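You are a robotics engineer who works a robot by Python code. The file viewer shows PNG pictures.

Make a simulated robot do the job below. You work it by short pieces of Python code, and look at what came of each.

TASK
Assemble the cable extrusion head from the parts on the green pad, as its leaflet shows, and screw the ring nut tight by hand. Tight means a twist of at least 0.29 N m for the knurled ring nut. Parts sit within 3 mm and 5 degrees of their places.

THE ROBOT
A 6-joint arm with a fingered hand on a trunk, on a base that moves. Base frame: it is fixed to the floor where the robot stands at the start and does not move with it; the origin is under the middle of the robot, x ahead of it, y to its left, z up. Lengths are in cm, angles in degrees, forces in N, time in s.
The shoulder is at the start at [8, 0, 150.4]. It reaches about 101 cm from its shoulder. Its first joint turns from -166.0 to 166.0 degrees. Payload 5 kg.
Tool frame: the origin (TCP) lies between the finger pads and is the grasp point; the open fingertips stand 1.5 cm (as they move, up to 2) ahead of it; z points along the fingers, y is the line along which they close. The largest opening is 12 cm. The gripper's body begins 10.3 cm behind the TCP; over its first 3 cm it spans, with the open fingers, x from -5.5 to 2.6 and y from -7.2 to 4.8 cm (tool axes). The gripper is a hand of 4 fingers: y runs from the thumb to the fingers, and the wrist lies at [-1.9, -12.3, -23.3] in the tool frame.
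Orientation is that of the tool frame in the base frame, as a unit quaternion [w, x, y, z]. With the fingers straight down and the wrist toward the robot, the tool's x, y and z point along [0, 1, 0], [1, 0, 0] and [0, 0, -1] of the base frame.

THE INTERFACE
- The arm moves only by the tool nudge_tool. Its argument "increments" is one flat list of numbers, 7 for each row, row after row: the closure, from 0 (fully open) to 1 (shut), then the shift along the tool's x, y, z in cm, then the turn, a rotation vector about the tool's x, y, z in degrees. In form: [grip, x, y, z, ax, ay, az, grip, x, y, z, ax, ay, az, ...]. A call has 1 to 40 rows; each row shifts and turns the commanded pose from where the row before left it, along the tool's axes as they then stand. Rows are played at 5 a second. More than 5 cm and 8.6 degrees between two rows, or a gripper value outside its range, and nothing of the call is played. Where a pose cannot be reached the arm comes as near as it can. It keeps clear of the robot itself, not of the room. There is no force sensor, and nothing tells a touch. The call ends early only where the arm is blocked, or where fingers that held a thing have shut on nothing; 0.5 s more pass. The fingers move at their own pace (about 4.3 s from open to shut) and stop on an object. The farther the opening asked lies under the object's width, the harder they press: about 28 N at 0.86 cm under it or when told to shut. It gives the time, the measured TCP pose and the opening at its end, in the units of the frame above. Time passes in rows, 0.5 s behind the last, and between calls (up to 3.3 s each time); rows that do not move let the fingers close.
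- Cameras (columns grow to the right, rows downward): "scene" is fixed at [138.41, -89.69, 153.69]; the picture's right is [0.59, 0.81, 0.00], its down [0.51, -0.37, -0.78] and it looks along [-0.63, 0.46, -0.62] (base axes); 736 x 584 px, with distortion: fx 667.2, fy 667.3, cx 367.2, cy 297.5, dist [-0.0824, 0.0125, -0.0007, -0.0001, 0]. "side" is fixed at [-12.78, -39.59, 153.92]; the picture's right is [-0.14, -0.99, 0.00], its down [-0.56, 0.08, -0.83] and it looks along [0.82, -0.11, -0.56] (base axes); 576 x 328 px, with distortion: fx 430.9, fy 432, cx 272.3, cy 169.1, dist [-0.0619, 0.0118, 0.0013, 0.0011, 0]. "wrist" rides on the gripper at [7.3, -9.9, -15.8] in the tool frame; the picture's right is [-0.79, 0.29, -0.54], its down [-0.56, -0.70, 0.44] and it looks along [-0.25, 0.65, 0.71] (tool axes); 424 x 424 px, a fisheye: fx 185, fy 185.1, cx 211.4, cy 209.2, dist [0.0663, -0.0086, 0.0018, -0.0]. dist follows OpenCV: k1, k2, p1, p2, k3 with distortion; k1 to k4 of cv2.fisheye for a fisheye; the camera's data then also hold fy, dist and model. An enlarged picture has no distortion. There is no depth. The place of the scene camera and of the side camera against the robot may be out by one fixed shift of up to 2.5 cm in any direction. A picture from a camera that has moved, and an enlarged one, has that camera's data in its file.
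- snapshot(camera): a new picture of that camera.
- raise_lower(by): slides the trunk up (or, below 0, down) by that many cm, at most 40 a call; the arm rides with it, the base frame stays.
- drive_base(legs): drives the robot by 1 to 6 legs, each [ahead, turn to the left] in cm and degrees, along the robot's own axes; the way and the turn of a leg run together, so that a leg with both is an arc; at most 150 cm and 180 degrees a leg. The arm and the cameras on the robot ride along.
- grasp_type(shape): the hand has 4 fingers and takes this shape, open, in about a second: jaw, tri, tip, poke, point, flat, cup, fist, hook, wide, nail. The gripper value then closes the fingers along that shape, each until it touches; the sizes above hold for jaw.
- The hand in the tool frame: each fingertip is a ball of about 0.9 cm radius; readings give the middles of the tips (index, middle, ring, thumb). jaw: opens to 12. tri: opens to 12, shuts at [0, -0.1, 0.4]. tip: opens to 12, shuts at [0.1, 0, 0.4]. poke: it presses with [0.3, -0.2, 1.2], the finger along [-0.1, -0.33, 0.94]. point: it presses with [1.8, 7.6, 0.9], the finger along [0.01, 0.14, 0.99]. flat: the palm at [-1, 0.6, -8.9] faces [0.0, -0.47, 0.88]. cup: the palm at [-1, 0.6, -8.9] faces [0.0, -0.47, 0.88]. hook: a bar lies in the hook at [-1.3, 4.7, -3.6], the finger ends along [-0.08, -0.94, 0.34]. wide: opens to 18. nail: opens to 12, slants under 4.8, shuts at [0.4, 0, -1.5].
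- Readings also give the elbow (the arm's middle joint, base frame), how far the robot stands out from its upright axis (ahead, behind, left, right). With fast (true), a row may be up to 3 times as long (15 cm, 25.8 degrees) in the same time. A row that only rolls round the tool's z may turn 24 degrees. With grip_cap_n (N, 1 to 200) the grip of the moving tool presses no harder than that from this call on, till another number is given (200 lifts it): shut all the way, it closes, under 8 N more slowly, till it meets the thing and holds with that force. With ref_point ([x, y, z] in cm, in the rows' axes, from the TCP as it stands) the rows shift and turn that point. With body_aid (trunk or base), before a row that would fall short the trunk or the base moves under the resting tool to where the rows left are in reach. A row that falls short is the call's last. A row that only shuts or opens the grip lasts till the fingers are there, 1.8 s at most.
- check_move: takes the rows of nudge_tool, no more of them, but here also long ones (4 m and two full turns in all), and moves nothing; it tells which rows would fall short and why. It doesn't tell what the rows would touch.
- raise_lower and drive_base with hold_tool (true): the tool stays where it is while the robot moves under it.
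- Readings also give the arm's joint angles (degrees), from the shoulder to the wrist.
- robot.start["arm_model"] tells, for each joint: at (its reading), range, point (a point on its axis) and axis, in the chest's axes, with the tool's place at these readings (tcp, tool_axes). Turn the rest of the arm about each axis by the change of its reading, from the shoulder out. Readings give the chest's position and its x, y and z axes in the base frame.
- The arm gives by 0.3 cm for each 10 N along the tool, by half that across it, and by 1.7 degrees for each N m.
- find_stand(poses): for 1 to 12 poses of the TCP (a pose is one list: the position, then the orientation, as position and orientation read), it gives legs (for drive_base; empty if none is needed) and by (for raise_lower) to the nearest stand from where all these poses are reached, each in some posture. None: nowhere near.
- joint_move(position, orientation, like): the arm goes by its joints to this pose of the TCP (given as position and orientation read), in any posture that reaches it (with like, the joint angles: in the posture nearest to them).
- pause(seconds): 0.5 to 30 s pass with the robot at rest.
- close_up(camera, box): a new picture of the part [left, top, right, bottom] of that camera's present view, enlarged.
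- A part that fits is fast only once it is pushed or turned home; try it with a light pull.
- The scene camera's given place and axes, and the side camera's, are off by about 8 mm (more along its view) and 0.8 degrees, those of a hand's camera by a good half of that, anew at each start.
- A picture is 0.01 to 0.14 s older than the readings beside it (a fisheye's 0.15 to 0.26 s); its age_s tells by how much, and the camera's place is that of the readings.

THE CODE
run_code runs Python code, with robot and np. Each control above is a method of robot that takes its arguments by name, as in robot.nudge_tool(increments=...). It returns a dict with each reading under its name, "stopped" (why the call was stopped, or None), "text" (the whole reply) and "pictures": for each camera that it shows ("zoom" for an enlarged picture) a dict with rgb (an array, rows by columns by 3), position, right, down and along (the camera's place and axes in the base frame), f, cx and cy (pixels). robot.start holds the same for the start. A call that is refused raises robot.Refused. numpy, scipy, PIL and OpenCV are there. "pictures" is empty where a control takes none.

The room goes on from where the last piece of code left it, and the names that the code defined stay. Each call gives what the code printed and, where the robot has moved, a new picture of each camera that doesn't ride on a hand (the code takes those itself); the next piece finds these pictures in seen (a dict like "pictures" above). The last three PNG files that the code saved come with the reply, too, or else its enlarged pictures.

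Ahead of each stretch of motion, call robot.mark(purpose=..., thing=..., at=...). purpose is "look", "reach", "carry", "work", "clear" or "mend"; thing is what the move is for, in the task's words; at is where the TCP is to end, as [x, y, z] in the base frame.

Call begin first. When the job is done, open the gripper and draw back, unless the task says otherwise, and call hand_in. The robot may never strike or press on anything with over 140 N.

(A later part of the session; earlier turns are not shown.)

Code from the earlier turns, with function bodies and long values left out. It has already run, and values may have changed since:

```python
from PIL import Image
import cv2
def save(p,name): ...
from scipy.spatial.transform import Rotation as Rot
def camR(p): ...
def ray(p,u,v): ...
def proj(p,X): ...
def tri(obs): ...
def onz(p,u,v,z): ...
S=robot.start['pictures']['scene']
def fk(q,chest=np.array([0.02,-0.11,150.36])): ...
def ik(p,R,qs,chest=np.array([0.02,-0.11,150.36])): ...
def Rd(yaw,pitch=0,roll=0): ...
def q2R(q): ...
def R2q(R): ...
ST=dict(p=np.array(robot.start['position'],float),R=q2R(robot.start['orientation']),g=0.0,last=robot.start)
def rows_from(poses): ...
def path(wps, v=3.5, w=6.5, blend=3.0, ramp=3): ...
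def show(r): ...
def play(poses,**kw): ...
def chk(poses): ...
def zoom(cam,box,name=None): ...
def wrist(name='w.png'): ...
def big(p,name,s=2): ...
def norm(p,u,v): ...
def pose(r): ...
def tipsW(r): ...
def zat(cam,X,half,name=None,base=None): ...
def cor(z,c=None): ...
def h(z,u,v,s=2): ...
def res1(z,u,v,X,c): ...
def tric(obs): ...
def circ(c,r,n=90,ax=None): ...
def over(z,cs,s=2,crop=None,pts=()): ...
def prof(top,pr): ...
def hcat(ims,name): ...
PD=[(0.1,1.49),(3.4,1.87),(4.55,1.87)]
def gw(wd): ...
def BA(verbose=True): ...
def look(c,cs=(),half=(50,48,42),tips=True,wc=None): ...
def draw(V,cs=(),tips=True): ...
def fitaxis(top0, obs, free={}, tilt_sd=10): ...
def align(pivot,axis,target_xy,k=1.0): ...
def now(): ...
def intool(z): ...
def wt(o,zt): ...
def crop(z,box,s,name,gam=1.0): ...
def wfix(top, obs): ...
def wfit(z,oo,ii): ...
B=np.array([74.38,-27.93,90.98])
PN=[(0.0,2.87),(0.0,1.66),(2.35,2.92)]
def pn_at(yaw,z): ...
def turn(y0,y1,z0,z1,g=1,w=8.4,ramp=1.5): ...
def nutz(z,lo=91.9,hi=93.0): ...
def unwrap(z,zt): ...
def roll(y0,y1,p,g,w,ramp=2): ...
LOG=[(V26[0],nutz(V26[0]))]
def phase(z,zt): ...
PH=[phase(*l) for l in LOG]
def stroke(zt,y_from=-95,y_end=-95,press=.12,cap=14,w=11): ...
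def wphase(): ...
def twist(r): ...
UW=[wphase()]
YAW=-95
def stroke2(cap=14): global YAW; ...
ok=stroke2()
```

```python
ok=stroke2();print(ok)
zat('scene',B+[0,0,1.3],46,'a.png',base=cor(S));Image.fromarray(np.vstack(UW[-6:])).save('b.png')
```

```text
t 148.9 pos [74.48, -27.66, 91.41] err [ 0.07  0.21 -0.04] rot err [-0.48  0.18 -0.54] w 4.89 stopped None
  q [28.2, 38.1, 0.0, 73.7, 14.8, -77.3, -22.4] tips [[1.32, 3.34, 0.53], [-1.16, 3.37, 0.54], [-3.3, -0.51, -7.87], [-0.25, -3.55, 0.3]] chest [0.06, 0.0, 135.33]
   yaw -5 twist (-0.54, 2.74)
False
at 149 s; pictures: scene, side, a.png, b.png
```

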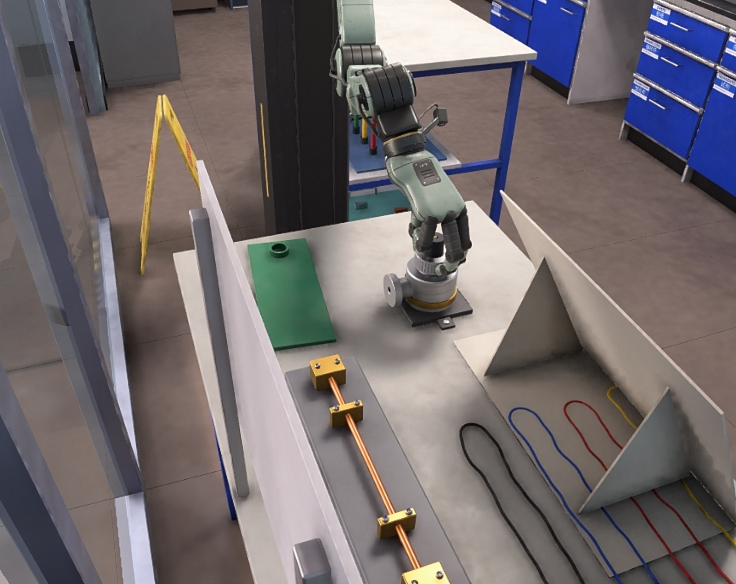

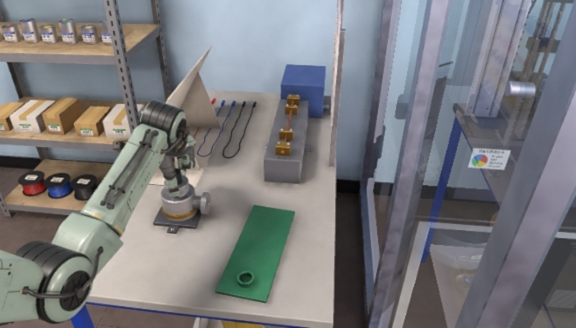

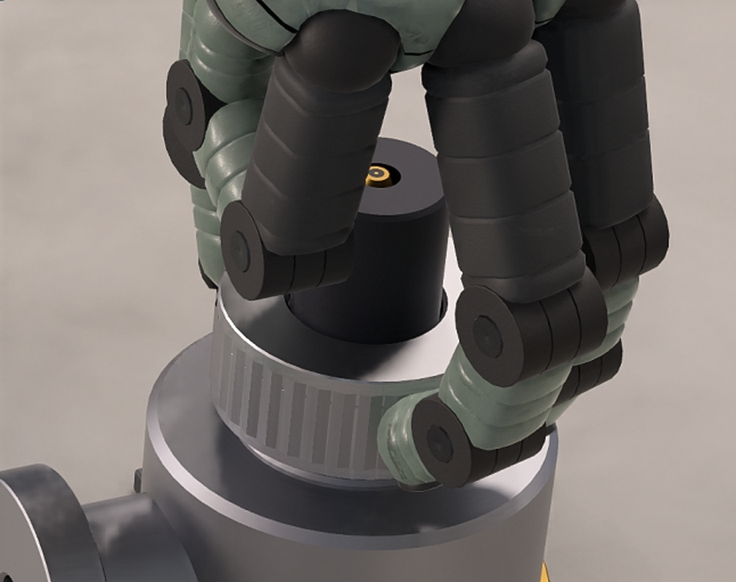

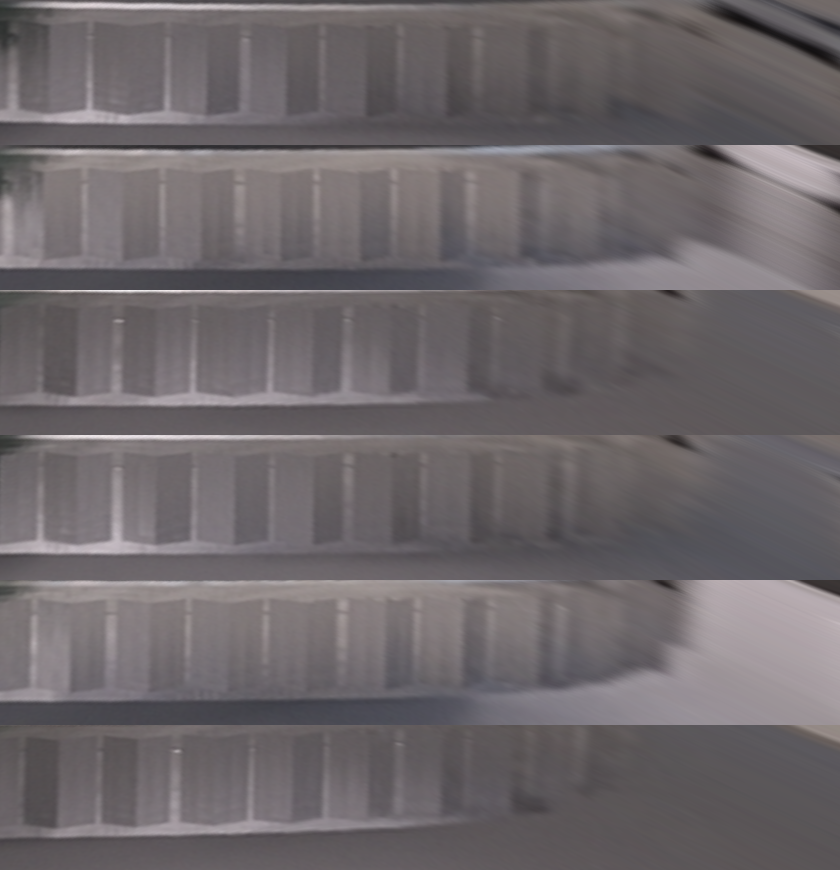

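```python
za=zat('scene',B+[0,0,1.3],46,base=cor(S))
pb=ST['p'].copy()
r=play([(pb,Rd(-5),1)]+roll(-5,-19,pb,1,4,1),grip_cap_n=21);YAW=-19
print(twist(r))
zb=zat('scene',B+[0,0,1.3],46,'a.png',base=cor(S));UW.append(wphase())
print(nutz(za),nutz(zb))
Image.fromarray(np.vstack([unwrap(z,92.15) for z in (LOG[-1][0],za,zb)])).save('b.png');Image.fromarray(np.vstack(UW[-2:])).save('c.png')
```

```text
t 150.6 pos [74.52, -27.66, 91.39] err [ 0.11  0.21 -0.06] rot err [-0.29  0.21 -1.75] w 4.74 stopped None
  q [25.7, 36.4, 0.0, 76.8, 5.4, -76.2, -8.0] tips [[1.3, 3.21, 0.54], [-1.16, 3.37, 0.54], [-3.3, -0.51, -7.87], [-0.4, -3.57, 0.24]] chest [-0.05, 0.04, 135.16]
(-1.75, 3.92)
92.12 92.13
at 151 s; pictures: scene, side, a.png, b.png, c.png
```

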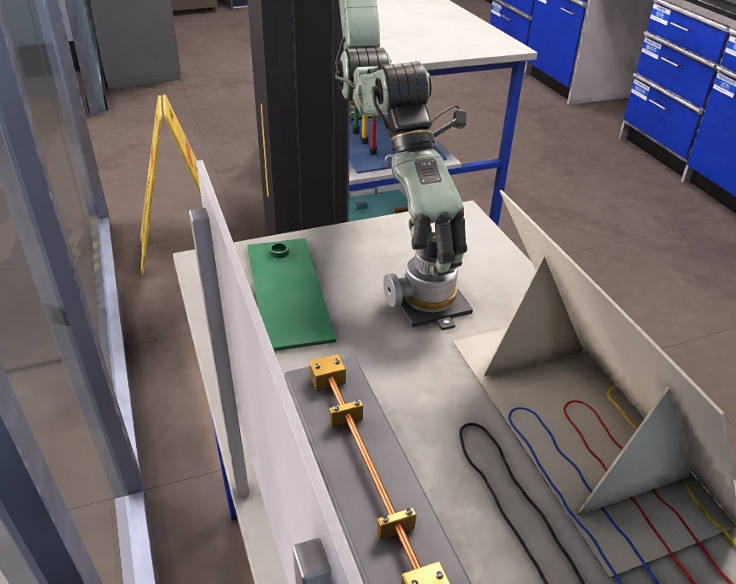

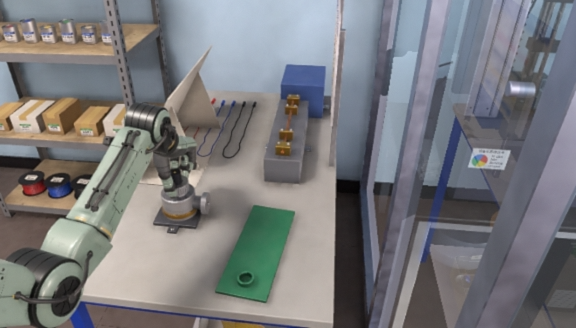

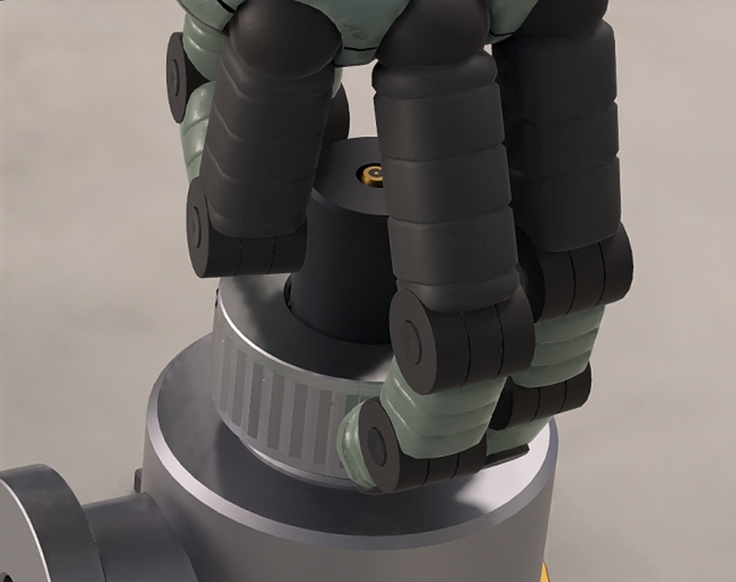

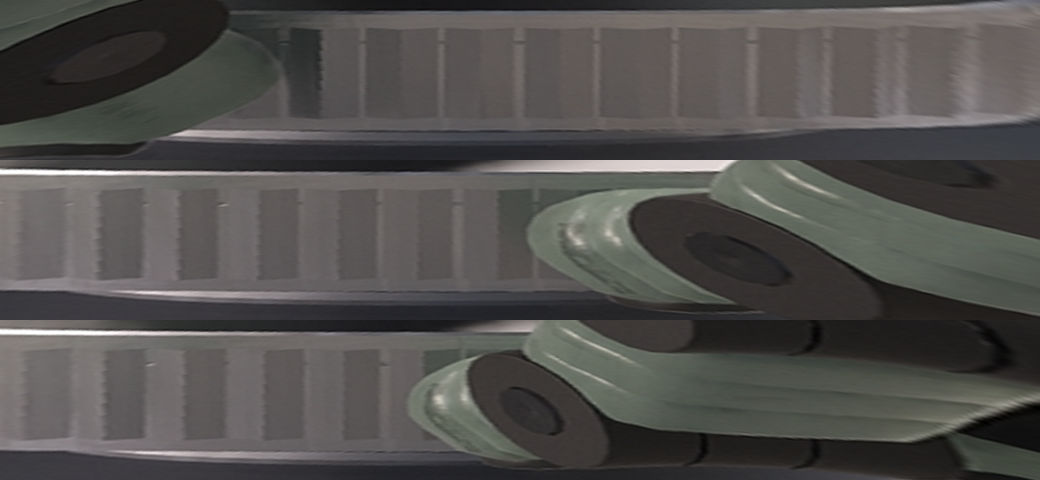

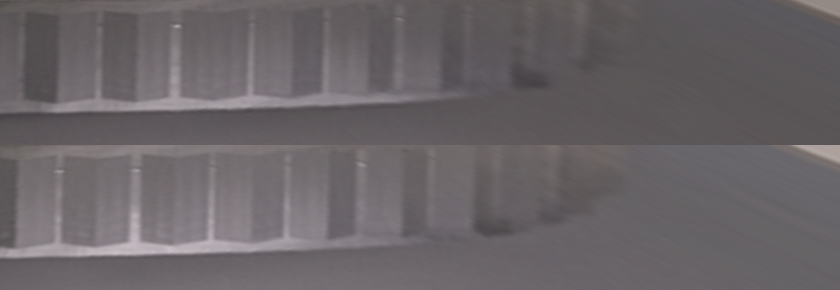

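```python
p0=ST['p'].copy();Rr=ST['R'];pe=np.array([60.,-20.,106.])
robot.mark(purpose='clear',thing='ring nut',at=[60,-20,106])
first=[(p0,Rr,gw(7.5))];g0=ST['g'];ST['g']=gw(7.5)
ps=first+path([(p0+[0,0,3],Rr,gw(8.5),1.2),(p0+[0,0,8],Rr,gw(9.5),2.2),(pe,Rr,0,3)]);ST['g']=g0
chk(ps)
r=play(ps)
VF=look(B+[0,0,-.5],prof([B[0],B[1],92.13],PN)+prof([B[0],B[1],95.0],PD[:1]),half=(60,60,45),tips=False)
```

```text
15 every row is in reach
fingertips at the last pose, as now bent (base frame): [[63.5, -19.8, 105.5], [62.9, -22.1, 105.5], [58.5, -23.0, 113.8], [56.5, -19.2, 105.7]]
t 155.0 pos [60.02, -20.02, 105.87] err [ 0.02 -0.02 -0.13] rot err [-0.48  0.08 -0.04] w 11.35 stopped None
  q [24.2, 29.1, 0.0, 121.0, 3.6, -112.7, -2.7] tips [[1.22, 6.62, 0.5], [-1.05, 6.96, 0.33], [-3.3, -0.8, -6.55], [-0.01, -7.03, 0.21]] chest [-0.03, -0.01, 135.16]
at 156 s; pictures: scene, side, a.png, b.png, c.png
```

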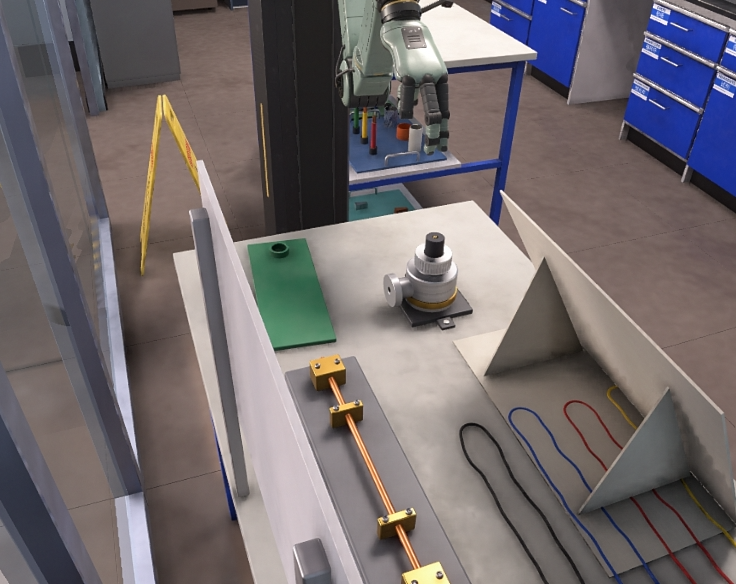

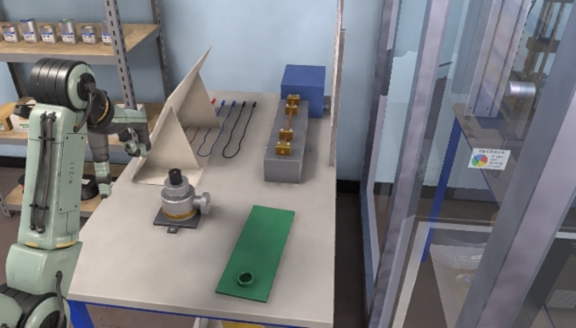

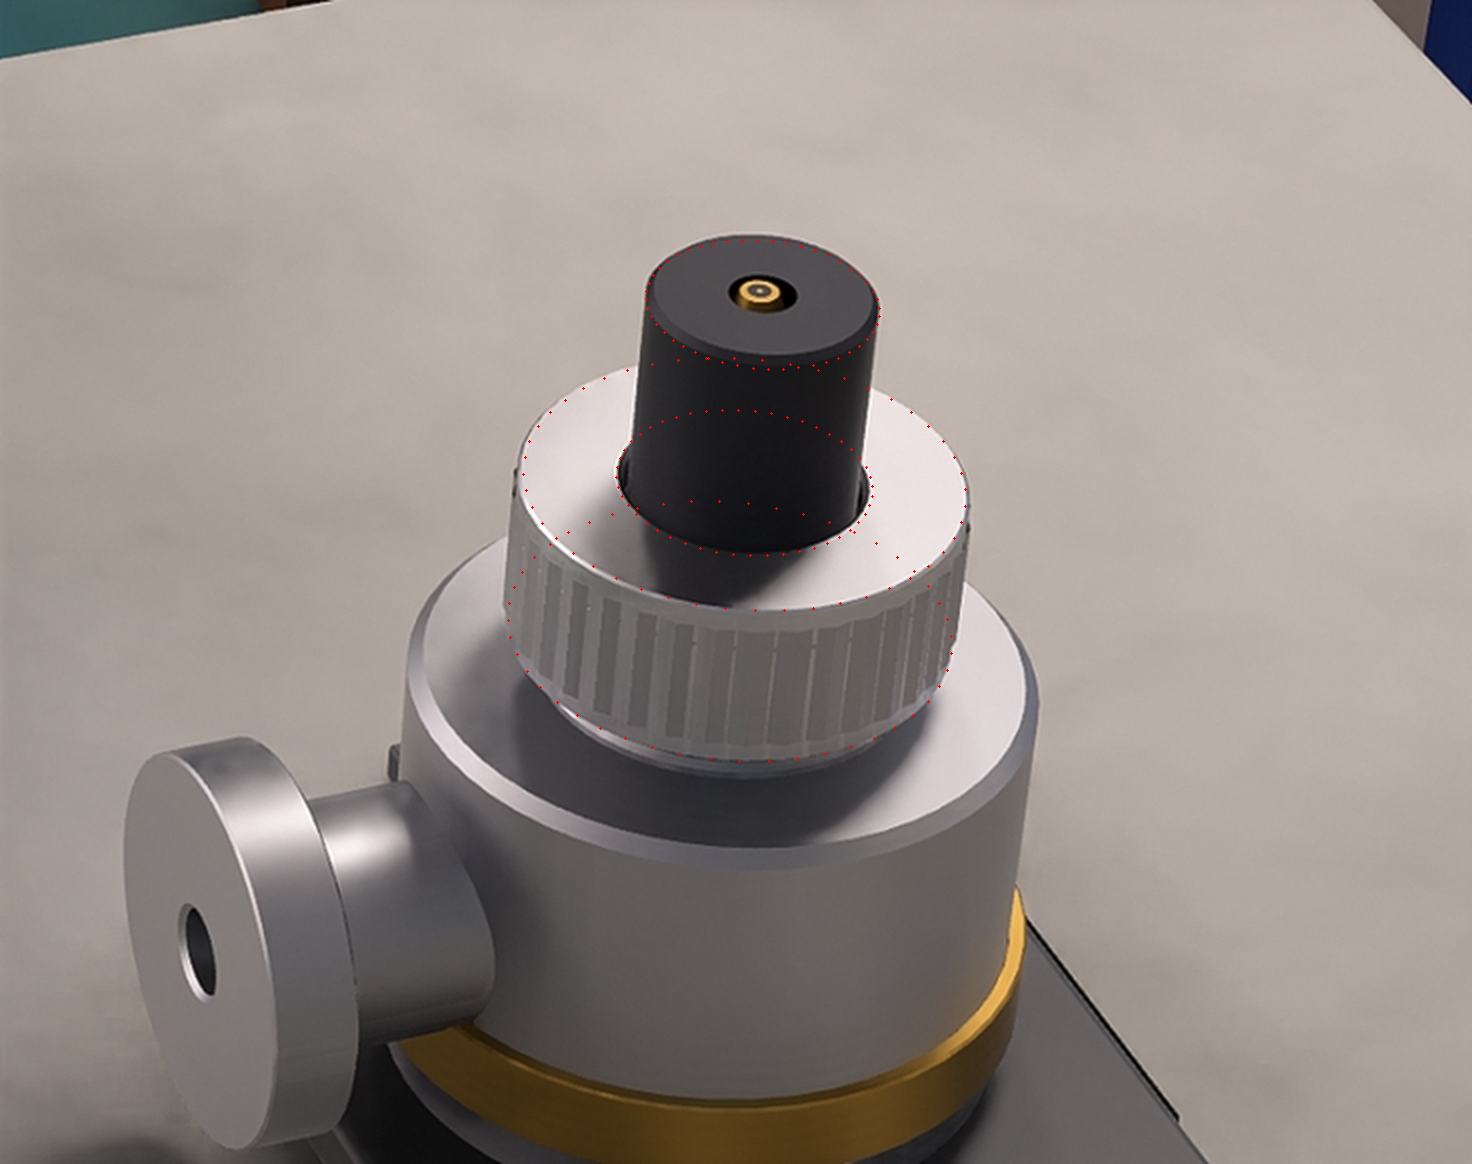

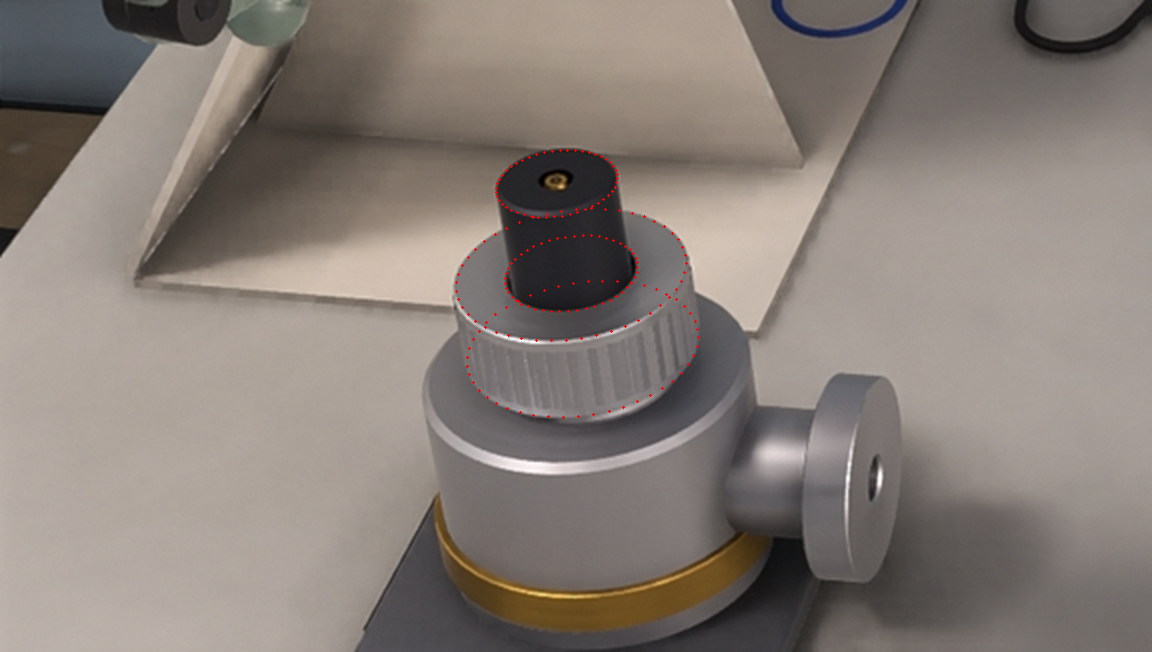

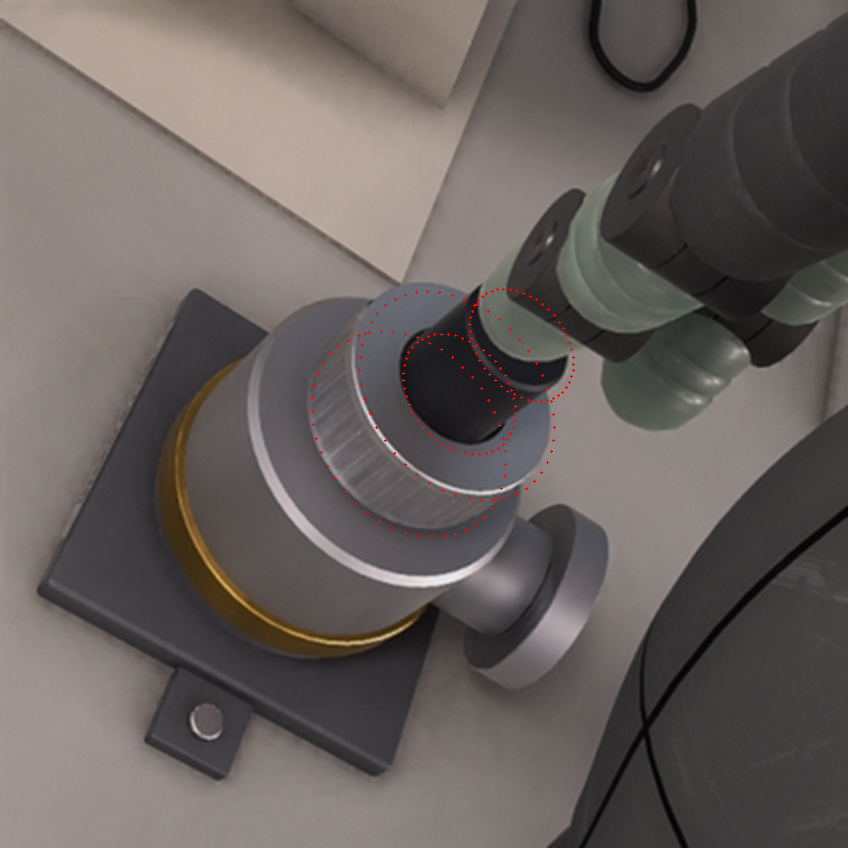

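```python
zc_=zat('scene',B+[0,0,1.3],46,base=cor(S));print(nutz(zc_))
Image.fromarray(np.vstack([unwrap(z,92.15) for z in (zb,zc_)])).save('b.png')
```

```text
92.125
at 158 s; pictures: b.png
```

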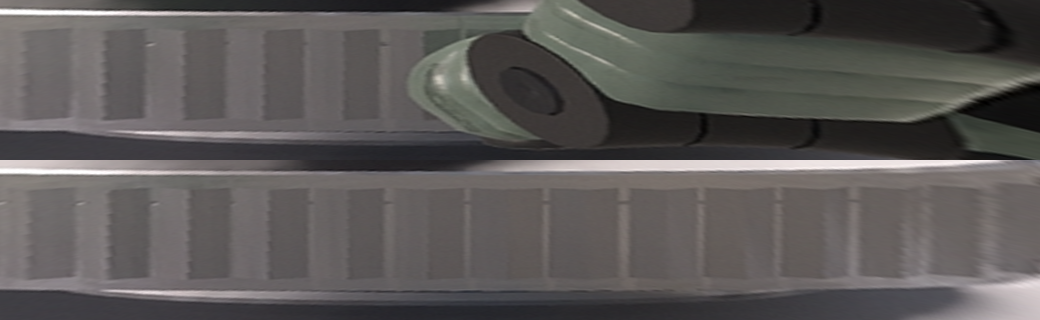

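Request:
hand_in()

```text
Handed in.
```

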